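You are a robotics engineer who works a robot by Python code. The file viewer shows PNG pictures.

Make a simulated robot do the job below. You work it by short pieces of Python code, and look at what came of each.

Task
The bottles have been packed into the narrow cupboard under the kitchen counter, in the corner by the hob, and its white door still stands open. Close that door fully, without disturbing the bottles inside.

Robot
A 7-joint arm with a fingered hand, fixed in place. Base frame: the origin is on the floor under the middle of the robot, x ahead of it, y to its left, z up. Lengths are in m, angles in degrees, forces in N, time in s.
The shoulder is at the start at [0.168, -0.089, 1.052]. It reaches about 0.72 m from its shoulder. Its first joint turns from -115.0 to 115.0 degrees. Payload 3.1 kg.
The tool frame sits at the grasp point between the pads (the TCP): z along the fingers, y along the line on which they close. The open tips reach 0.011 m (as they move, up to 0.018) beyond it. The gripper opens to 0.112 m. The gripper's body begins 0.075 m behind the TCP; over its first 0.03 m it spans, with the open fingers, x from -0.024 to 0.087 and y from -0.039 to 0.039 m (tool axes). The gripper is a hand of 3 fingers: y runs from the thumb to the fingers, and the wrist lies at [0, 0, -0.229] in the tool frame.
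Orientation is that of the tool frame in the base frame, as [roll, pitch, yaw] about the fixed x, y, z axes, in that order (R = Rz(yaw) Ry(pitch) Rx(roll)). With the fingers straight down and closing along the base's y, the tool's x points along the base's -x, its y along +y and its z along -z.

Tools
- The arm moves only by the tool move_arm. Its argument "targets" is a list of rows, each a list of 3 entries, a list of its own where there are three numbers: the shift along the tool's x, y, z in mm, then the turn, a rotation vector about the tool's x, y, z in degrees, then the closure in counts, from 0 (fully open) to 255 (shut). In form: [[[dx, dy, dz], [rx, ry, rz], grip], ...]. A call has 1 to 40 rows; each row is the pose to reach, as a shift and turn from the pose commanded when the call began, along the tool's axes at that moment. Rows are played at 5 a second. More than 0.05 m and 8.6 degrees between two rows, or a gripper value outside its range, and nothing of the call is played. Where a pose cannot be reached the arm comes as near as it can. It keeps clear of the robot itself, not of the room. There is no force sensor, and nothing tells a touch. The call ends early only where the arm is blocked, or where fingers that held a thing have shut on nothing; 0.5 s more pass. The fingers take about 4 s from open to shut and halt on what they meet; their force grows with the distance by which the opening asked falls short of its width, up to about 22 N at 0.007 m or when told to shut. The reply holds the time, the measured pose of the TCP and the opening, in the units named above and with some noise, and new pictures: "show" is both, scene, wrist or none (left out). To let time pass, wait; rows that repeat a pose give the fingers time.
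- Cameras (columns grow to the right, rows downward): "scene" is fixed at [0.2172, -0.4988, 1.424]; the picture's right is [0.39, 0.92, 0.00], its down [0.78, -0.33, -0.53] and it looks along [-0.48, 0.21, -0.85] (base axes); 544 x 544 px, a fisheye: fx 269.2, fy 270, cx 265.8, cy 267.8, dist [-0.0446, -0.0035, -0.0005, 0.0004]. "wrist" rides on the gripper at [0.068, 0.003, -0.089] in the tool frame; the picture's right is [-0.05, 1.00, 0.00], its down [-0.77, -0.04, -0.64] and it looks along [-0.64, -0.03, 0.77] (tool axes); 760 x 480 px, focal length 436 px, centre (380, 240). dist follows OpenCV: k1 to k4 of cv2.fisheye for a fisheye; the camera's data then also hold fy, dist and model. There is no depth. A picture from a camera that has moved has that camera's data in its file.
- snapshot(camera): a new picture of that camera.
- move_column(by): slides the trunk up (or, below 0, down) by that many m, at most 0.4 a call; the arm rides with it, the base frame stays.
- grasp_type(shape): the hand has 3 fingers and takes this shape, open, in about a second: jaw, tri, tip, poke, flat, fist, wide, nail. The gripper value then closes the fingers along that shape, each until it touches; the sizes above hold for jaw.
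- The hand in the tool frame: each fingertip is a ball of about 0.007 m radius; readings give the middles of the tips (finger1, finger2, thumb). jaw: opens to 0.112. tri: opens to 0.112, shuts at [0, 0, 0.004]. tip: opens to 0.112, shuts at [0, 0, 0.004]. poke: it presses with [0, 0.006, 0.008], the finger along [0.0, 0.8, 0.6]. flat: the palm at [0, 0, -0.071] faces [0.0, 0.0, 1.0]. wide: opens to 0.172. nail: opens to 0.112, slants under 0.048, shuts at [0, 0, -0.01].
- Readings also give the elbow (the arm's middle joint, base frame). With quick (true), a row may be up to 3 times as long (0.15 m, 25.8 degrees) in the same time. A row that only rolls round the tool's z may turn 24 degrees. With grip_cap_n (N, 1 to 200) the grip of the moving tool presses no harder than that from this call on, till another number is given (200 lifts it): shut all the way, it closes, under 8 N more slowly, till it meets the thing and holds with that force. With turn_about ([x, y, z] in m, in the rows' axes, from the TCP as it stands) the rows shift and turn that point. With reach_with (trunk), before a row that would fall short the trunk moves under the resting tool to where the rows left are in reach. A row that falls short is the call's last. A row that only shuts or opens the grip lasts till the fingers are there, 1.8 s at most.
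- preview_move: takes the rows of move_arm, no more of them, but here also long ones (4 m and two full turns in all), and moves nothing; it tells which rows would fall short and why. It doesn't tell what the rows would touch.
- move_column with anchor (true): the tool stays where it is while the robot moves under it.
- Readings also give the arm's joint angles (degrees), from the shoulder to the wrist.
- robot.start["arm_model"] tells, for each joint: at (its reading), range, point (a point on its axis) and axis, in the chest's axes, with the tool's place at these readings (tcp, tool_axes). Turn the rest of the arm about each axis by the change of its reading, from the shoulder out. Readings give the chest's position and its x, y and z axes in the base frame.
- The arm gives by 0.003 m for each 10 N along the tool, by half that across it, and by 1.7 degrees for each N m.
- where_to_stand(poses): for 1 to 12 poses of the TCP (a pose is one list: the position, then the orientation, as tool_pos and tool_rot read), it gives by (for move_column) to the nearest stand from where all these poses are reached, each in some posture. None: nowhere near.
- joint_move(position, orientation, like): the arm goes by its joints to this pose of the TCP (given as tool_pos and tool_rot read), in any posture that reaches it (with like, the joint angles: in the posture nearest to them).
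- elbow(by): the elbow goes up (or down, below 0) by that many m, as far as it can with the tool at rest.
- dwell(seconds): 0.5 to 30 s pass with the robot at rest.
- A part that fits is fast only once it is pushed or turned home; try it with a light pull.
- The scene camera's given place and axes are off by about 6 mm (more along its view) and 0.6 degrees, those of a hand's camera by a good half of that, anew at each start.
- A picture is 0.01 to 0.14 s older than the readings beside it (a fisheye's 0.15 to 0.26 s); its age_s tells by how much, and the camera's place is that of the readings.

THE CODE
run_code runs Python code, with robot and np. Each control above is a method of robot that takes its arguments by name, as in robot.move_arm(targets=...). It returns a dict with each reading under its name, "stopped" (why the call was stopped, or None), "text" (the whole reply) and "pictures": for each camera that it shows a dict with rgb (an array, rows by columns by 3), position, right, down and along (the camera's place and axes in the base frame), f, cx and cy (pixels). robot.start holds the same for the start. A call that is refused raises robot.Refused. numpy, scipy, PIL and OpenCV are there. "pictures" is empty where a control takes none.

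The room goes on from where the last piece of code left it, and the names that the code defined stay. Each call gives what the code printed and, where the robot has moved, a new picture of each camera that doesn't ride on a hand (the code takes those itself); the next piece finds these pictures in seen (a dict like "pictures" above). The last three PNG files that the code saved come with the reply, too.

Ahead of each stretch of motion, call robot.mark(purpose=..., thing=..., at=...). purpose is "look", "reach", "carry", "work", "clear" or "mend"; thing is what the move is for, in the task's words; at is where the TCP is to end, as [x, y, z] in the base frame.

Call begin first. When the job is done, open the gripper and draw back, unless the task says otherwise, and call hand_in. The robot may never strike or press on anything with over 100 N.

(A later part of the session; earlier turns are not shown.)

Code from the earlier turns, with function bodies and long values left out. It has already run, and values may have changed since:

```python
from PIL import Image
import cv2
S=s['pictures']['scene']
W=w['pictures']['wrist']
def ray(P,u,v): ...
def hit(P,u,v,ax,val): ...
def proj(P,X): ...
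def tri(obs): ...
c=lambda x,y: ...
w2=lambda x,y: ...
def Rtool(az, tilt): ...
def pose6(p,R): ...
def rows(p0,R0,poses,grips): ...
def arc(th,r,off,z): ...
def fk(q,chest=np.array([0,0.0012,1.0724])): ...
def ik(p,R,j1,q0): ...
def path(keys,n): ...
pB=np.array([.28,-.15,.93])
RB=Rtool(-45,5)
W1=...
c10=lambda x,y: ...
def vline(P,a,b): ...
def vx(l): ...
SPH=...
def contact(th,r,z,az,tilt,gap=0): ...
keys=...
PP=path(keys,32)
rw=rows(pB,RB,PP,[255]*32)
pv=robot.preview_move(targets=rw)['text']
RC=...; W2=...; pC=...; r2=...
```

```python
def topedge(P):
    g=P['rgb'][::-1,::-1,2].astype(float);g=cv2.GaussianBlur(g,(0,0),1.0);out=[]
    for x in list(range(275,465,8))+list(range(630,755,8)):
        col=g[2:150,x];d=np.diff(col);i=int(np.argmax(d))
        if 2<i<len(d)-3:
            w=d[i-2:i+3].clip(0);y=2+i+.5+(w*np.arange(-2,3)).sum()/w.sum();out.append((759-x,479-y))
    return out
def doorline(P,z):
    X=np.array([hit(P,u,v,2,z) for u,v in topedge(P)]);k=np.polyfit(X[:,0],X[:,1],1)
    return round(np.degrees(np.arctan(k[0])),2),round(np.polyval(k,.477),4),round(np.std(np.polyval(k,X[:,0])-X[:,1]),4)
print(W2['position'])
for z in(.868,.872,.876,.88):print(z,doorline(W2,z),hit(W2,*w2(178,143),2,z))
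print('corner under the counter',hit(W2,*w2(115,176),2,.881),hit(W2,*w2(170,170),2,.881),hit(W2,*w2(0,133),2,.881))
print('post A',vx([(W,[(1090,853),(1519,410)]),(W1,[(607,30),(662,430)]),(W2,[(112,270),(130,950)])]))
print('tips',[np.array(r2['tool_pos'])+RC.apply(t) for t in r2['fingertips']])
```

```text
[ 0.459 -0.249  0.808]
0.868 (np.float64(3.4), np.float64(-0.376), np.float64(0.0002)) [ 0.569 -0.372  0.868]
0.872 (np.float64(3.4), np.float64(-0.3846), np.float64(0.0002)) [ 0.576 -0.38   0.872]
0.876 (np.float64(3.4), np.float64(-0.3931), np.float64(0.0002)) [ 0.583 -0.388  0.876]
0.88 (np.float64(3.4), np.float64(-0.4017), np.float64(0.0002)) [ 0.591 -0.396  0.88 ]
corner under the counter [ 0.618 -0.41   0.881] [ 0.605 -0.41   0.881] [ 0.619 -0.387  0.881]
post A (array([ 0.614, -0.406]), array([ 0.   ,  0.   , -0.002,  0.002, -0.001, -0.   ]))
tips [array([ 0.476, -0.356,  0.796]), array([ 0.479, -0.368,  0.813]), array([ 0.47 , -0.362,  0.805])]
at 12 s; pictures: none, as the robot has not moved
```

```python
pD=pC+[0.0005,-.015,0]
robot.mark(purpose='work',thing='white cupboard door',at=pD.tolist())
PP=[(pC+(pD-pC)*s,RC) for s in (.2,.45,.68,.86,1)]
r3=robot.move_arm(targets=rows(pC,RC,PP,[255]*5));print(r3['text'],pD)
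s3=robot.snapshot(camera='wrist');W3=s3['pictures']['wrist'];print(s3.get('tool_pos'),s3.get('tool_rot'))
for z in(.867,.868,.869):print(z,doorline(W3,z))
Image.fromarray(W3['rgb'][::-1,::-1]).resize((1520,960),Image.LANCZOS).save('w.png')
```

```text
clock: 13.2
tool_pos: [0.4754, -0.3752, 0.8057]
tool_rot: [179.9, 51.7, 100.0]
opening: 0.0
shape: jaw
fingertips: [[0.0098, 0.0007, 0.0033], [-0.0108, 0.0013, 0.0035], [0.0002, -0.0059, 0.0023]]
joint angles: [81.0, -71.8, 67.1, 84.9, -85.5, 48.0, 53.6]
elbow: [0.3103, -0.1757, 1.1326]
joints allow a turn about the tool's z of: [150.0, -250.0]
trunk travel left (down, up): [-0.649, 0.341]
chest position: [0.0018, -0.0009, 1.0726]
chest axes: [[1.0, 0.0, -0.0009], [0.0, 1.0, 0.0008], [0.0009, -0.0008, 1.0]] [ 0.477 -0.374  0.806]
None None
0.867 (np.float64(-0.8), np.float64(-0.3866), np.float64(0.0005))
0.868 (np.float64(-0.8), np.float64(-0.3887), np.float64(0.0005))
0.869 (np.float64(-0.8), np.float64(-0.3908), np.float64(0.0005))
at 13 s; pictures: scene, w.png
```

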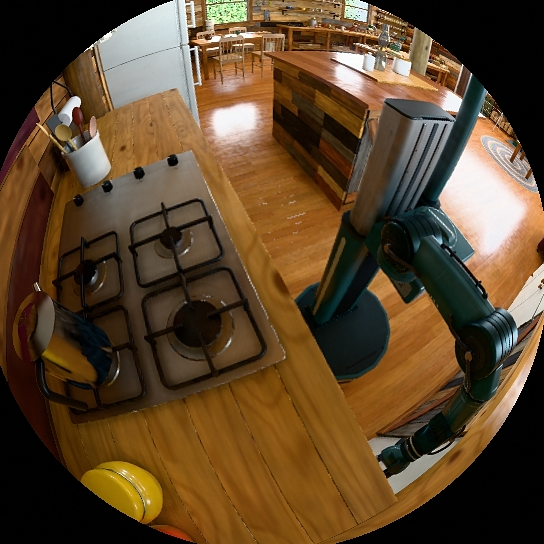

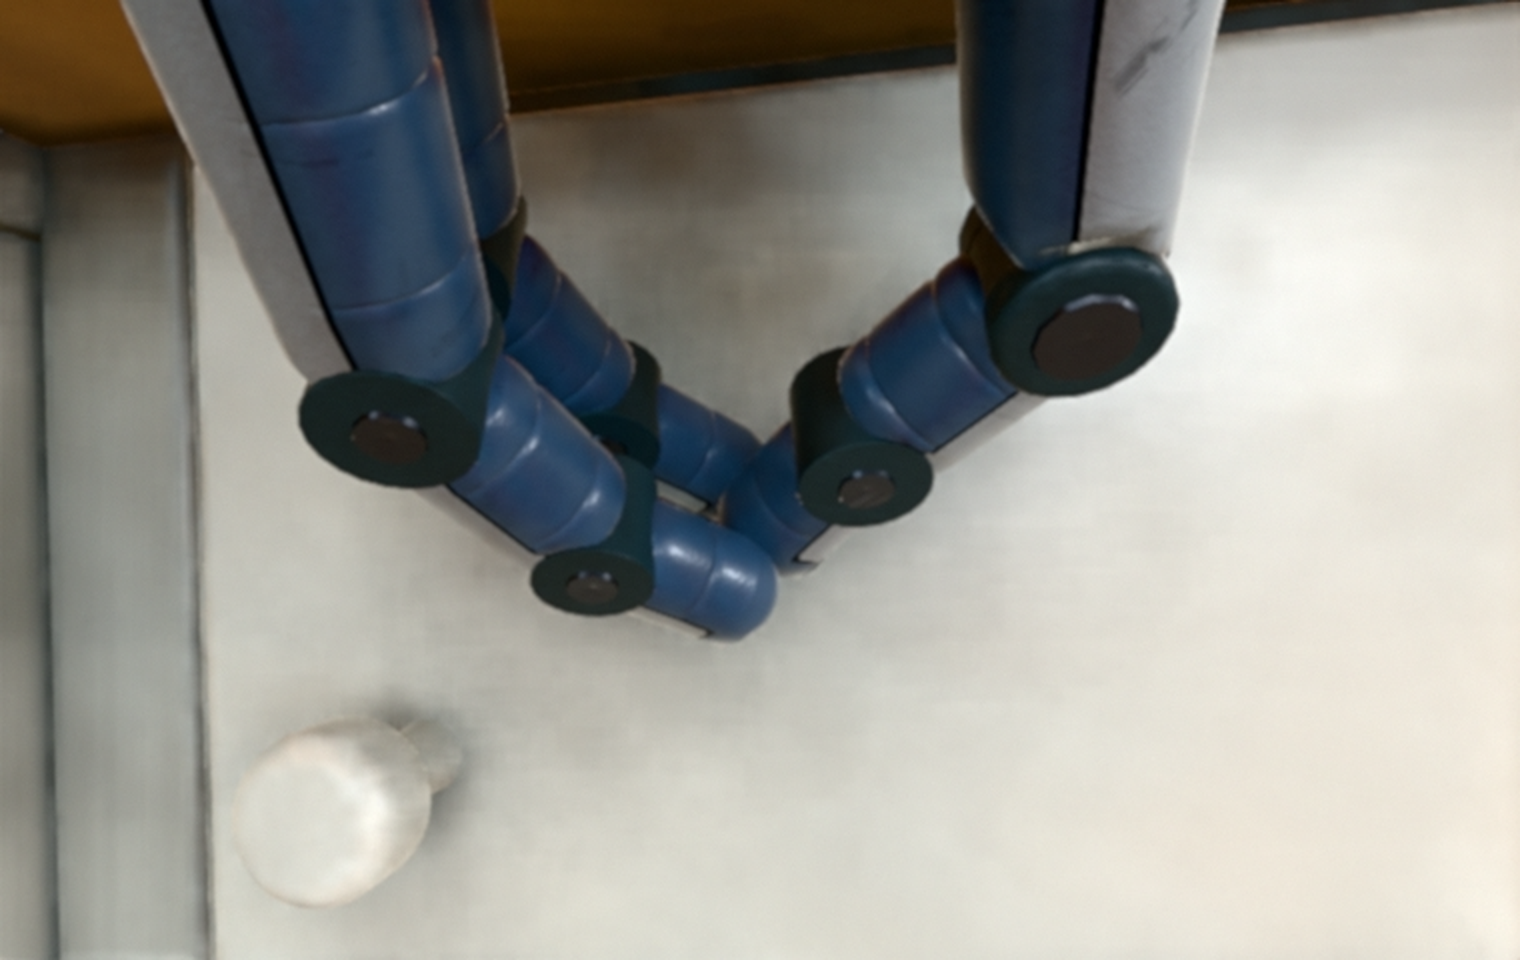

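```python
ims=[robot.snapshot(camera='wrist')['pictures']['wrist'] for _ in range(6)]
for P in ims: print(np.round(P['position'],4).tolist(),P['along'],doorline(P,.868))
avg=np.mean([P['rgb'] for P in ims],0)[::-1,::-1]
g=(255*(avg/255)**.55).astype(np.uint8)
Image.fromarray(g[:130]).resize((1520,520),Image.BICUBIC).save('a.png')
Image.fromarray(avg.astype(np.uint8)[30:300,:180]).resize((900,1350),Image.BICUBIC).save('b.png')
# frame line: brown underside -> dark band
rb=cv2.GaussianBlur(avg[...,0]-avg[...,2],(0,0),1.2);pts=[]
for x in list(range(30,80,8))+list(range(290,470,10))+list(range(618,640,5)):
    y0=int(74-(x-22)*.115);lo=max(0,y0-6);d=-np.diff(rb[lo:y0+5,x]);i=np.argmax(d);pts.append((x,lo+i+.5))
X=np.array([hit(W3,759-x,479-y,2,.881) for x,y in pts]);print(X[:,:2].T);print(np.degrees(np.polyfit(X[:,0],X[:,1],1)[0]))
X=np.array([hit(W3,u,v,2,.868) for u,v in topedge(W3)]);print(np.round(X[:,:2].T,4).tolist())
for y in (-.39,-.404,-.41):print(y,[hit(W3,*w2(*p),1,y) for p in [(52,600),(183,400),(196,400),(206,700)]])
```

```text
[0.4592, -0.2648, 0.8089] [ 0.148 -0.989  0.02 ] (np.float64(-1.02), np.float64(-0.389), np.float64(0.0009))
[0.4592, -0.2648, 0.8089] [ 0.148 -0.989  0.02 ] (np.float64(-0.51), np.float64(-0.3883), np.float64(0.0011))
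[0.4592, -0.2648, 0.8089] [ 0.148 -0.989  0.02 ] (np.float64(-0.8), np.float64(-0.3887), np.float64(0.0005))
[0.4592, -0.2648, 0.8089] [ 0.148 -0.989  0.02 ] (np.float64(-0.8), np.float64(-0.3887), np.float64(0.0005))
[0.4592, -0.2648, 0.8089] [ 0.148 -0.989  0.02 ] (np.float64(-0.81), np.float64(-0.3887), np.float64(0.0005))
[0.4592, -0.2648, 0.8089] [ 0.148 -0.989  0.02 ] (np.float64(-0.8), np.float64(-0.3887), np.float64(0.0005))
[[ 0.614  0.611  0.607  0.604  0.596  0.592  0.589  0.509  0.506  0.502
   0.499  0.495  0.491  0.488  0.485  0.481  0.478  0.474  0.471  0.468
   0.464  0.461  0.458  0.455  0.451  0.403  0.402  0.401  0.399  0.398]
 [-0.41  -0.41  -0.41  -0.411 -0.405 -0.405 -0.405 -0.409 -0.409 -0.409
  -0.409 -0.409 -0.408 -0.408 -0.409 -0.408 -0.408 -0.408 -0.408 -0.409
  -0.408 -0.408 -0.408 -0.408 -0.408 -0.408 -0.408 -0.407 -0.408 -0.407]]
-0.14590578698241918
[[0.5072, 0.5047, 0.5022, 0.4997, 0.4972, 0.4947, 0.4923, 0.4899, 0.4875, 0.4857, 0.4827, 0.4803, 0.4779, 0.4756, 0.4733, 0.4709, 0.4686, 0.4663, 0.464, 0.4618, 0.4595, 0.4573, 0.455, 0.4528, 0.4084, 0.4064, 0.4045, 0.4026, 0.4005, 0.3986, 0.3967, 0.3948, 0.393, 0.3911, 0.3894], [-0.3888, -0.3889, -0.3888, -0.3887, -0.3888, -0.3887, -0.3887, -0.3887, -0.3887, -0.3917, -0.3886, -0.3886, -0.3887, -0.3888, -0.3887, -0.3887, -0.3886, -0.3881, -0.3883, -0.3882, -0.3882, -0.3883, -0.3886, -0.3886, -0.3877, -0.3876, -0.3875, -0.3875, -0.3877, -0.3877, -0.3877, -0.3876, -0.3875, -0.3875, -0.3873]]
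-0.39 [array([ 0.596, -0.39 ,  0.796]), array([ 0.571, -0.39 ,  0.828]), array([ 0.569, -0.39 ,  0.828]), array([ 0.568, -0.39 ,  0.78 ])]
-0.404 [array([ 0.612, -0.404,  0.795]), array([ 0.584, -0.404,  0.83 ]), array([ 0.581, -0.404,  0.83 ]), array([ 0.581, -0.404,  0.776])]
-0.41 [array([ 0.618, -0.41 ,  0.794]), array([ 0.589, -0.41 ,  0.831]), array([ 0.586, -0.41 ,  0.831]), array([ 0.586, -0.41 ,  0.775])]
at 13 s; pictures: a.png, b.png
```

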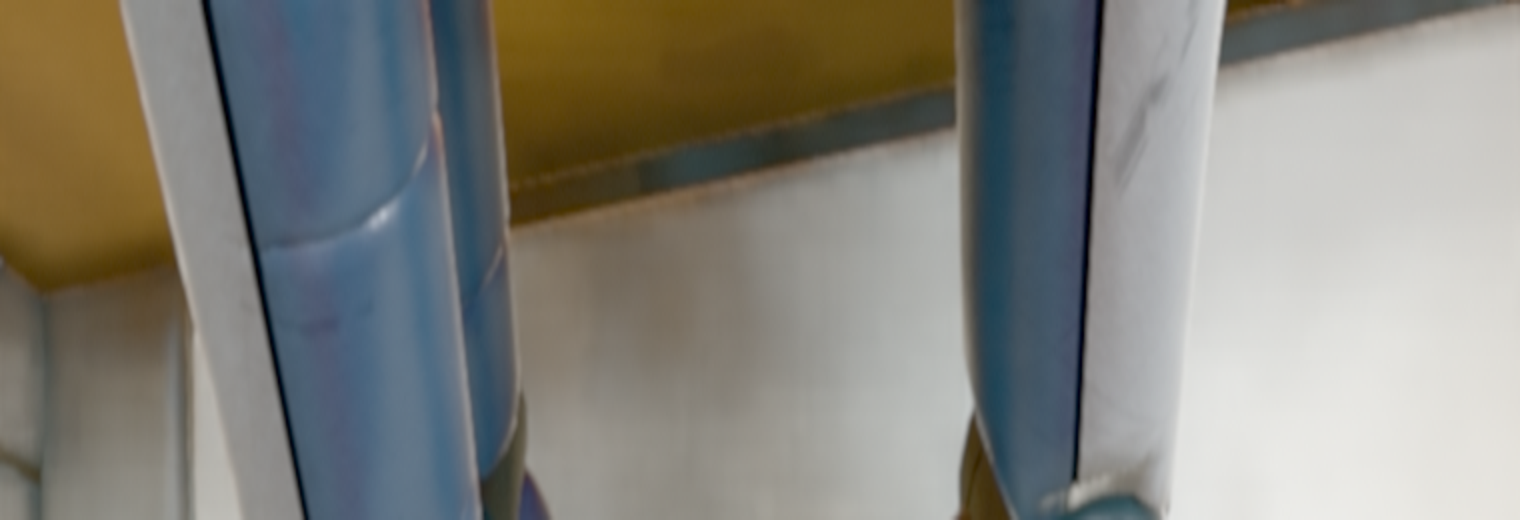

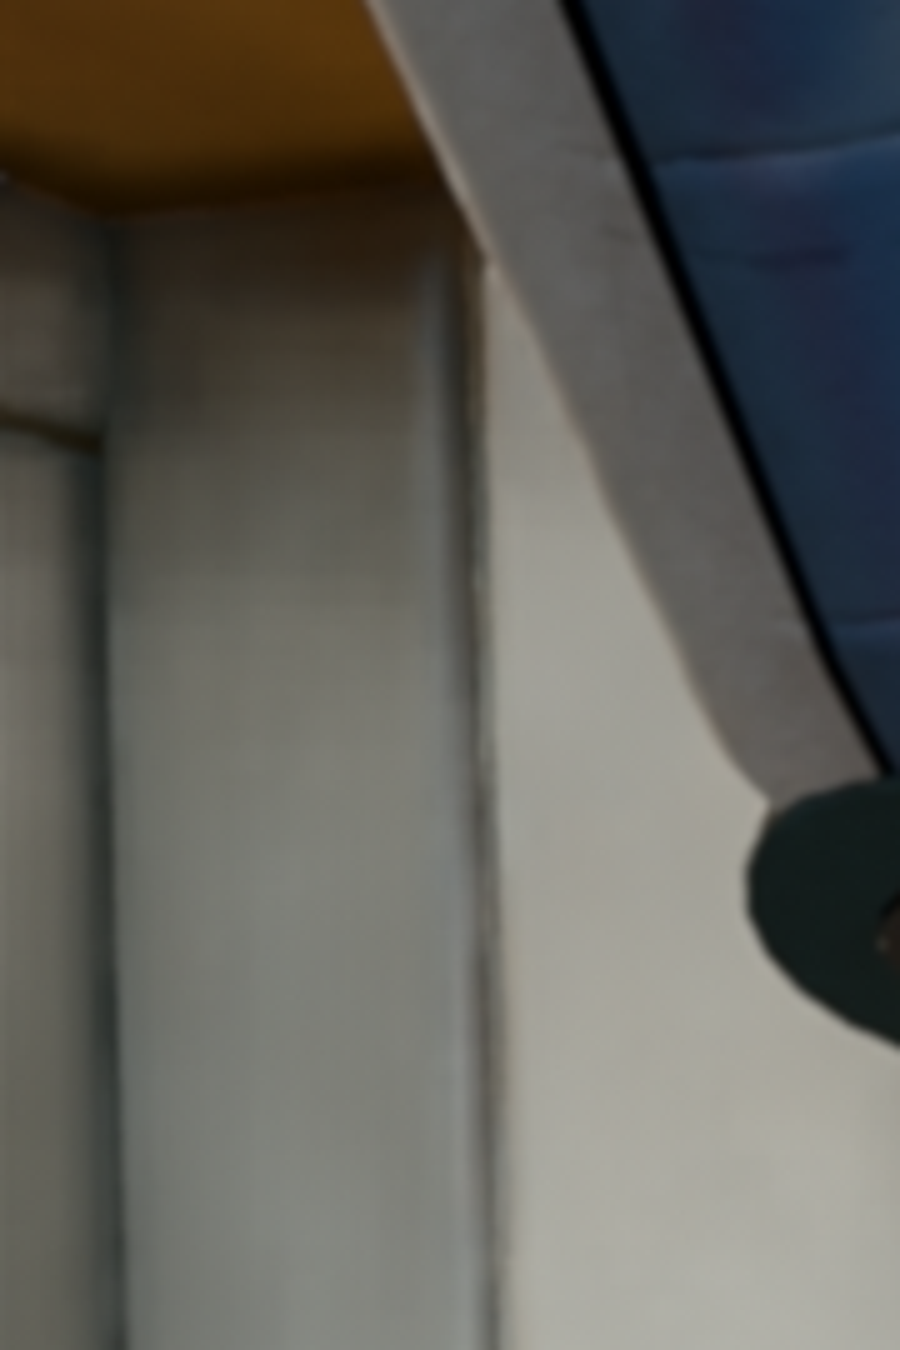

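```python
def robust(X):
    m=np.ones(len(X),bool)
    for _ in range(6):
        k=np.polyfit(X[m,0],X[m,1],1);e=np.abs(np.polyval(k,X[:,0])-X[:,1]);m=e<max(3*np.median(e),2e-4)
    return round(np.degrees(k[0]),2),round(np.polyval(k,.477),4),m.sum()
def sub(d,lo):
    i=int(np.argmax(d[1:-1]))+1;a,b,cc=d[i-1:i+2];return lo+i+.5+np.clip(.5*(a-cc)/(a-2*b+cc-1e-9),-1,1)
pts=[]
for x in list(range(26,58,2))+list(range(320,470,3))+list(range(618,630,2)):
    y0=int(74-(x-22)*.115);lo=max(0,y0-6);pts.append((x,sub(-np.diff(rb[lo:y0+5,x]),lo)))
X=np.array([hit(W3,759-x,479-y,2,.881) for x,y in pts]);print('frame all',robust(X),'over door',robust(X[16:]))
gb=cv2.GaussianBlur(avg[...,1],(0,0),1.0);pts=[]
for x in list(range(280,470,3))+list(range(620,720,3)):
    y0=int(56-(x-255)*.108);lo=max(0,y0-6);pts.append((x,sub(np.diff(gb[lo:y0+7,x]),lo)))
X=np.array([hit(W3,759-x,479-y,2,.868) for x,y in pts]);print('door',robust(X))
```

```text
frame all (np.float64(-0.67), np.float64(-0.4084), np.int64(68)) over door (np.float64(-0.52), np.float64(-0.4083), np.int64(56))
door (np.float64(-0.64), np.float64(-0.3883), np.int64(93))
at 13 s; pictures: none, as the robot has not moved
```

```python
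pE=np.array([.41,-.21,.87])
keys=[[0,*pD,-80,52],[1,*(pD+[-.001,.005,.0005]),-80,52],[4,*(pD+[-.017,.05,.008]),-80,50],[10,.42,-.233,.857,-80,41],[14,*pE,-80,38]]
PP=path(keys,14);PP.append(PP[-1]);RE=PP[-1][1]
rw=rows(pD,RC,PP,[255]+[20]*13+[0])
pv=robot.preview_move(targets=rw)['text'];print(pv)
if pv.startswith('every'):
    robot.mark(purpose='clear',thing='white cupboard door',at=pE.tolist())
    r4=robot.move_arm(targets=rw);print(r4['text'])
    W4=robot.snapshot(camera='wrist')['pictures']['wrist']
    im=W4['rgb'].copy()
    Image.fromarray(im[::-1,::-1]).resize((1520,960),Image.LANCZOS).save('w.png')
    kn=hit(W3,*w2(322,820),1,-.364)
    for nme,X in dict(knob=kn,corner=[.568,-.389,.868],hinge=[.27,-.386,.868]).items():
        u,v=proj(W4,np.array(X))[0];print(nme,X,(759-u)*2,(479-v)*2)
```

```text
every row is in reach
fingertips at the last pose, as now bent (base frame): [[0.409, -0.205, 0.861], [0.411, -0.221, 0.874], [0.403, -0.213, 0.868]]
clock: 16.5
tool_pos: [0.4099, -0.2102, 0.8708]
tool_rot: [179.9, 38.1, 99.9]
opening: 0.1106
shape: jaw
fingertips: [[0.0098, 0.0635, 0.0031], [-0.0099, 0.0619, 0.0042], [-0.0002, -0.0622, 0.0027]]
joint angles: [78.8, -91.5, 37.7, 115.1, -58.1, 46.6, 51.3]
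elbow: [0.2517, -0.1009, 1.2406]
joints allow a turn about the tool's z of: [130.0, -240.0]
trunk travel left (down, up): [-0.649, 0.341]
chest position: [0.0015, -0.0003, 1.0726]
chest axes: [[1.0, 0.0, -0.0007], [0.0, 1.0, 0.0002], [0.0007, -0.0002, 1.0]]
knob [ 0.53  -0.364  0.771] 479.6021300529112 677.6496098624873
corner [0.568, -0.389, 0.868] 382.56211808150715 388.4125283017056
hinge [0.27, -0.386, 0.868] 1294.6971558121677 376.4542324231836
at 17 s; pictures: scene, w.png
```

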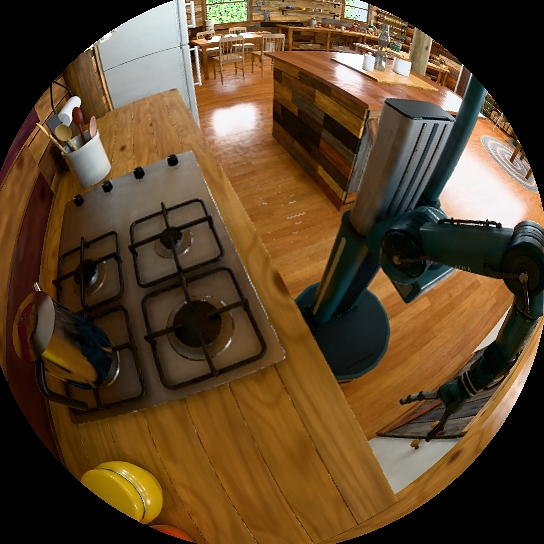

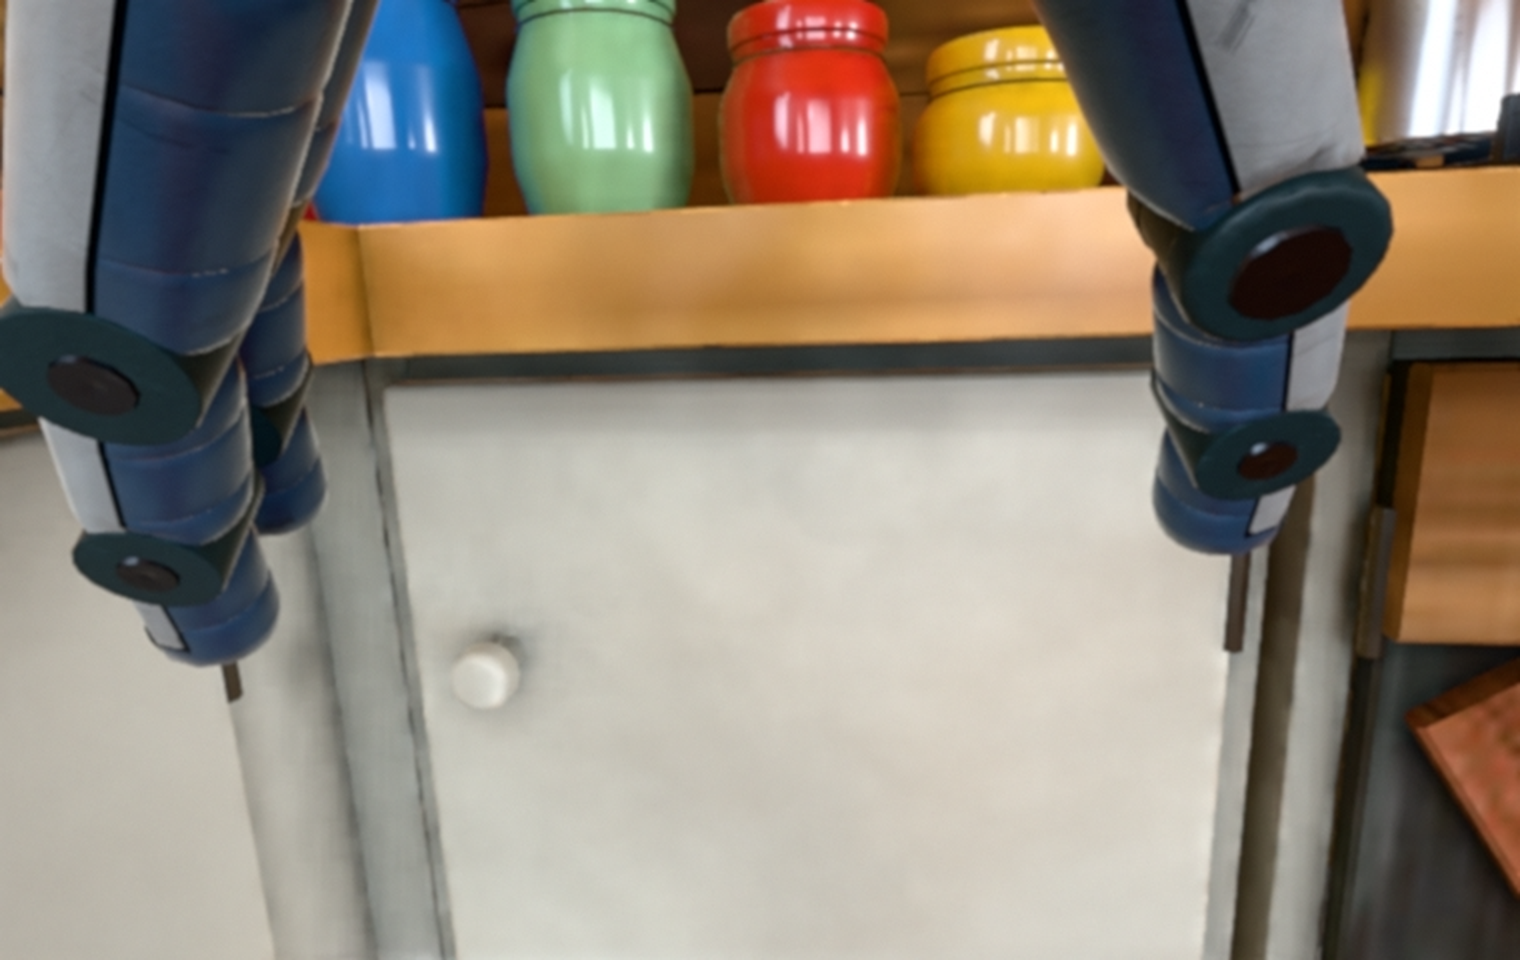

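Request:
hand_in()

```text
Handed in.
```

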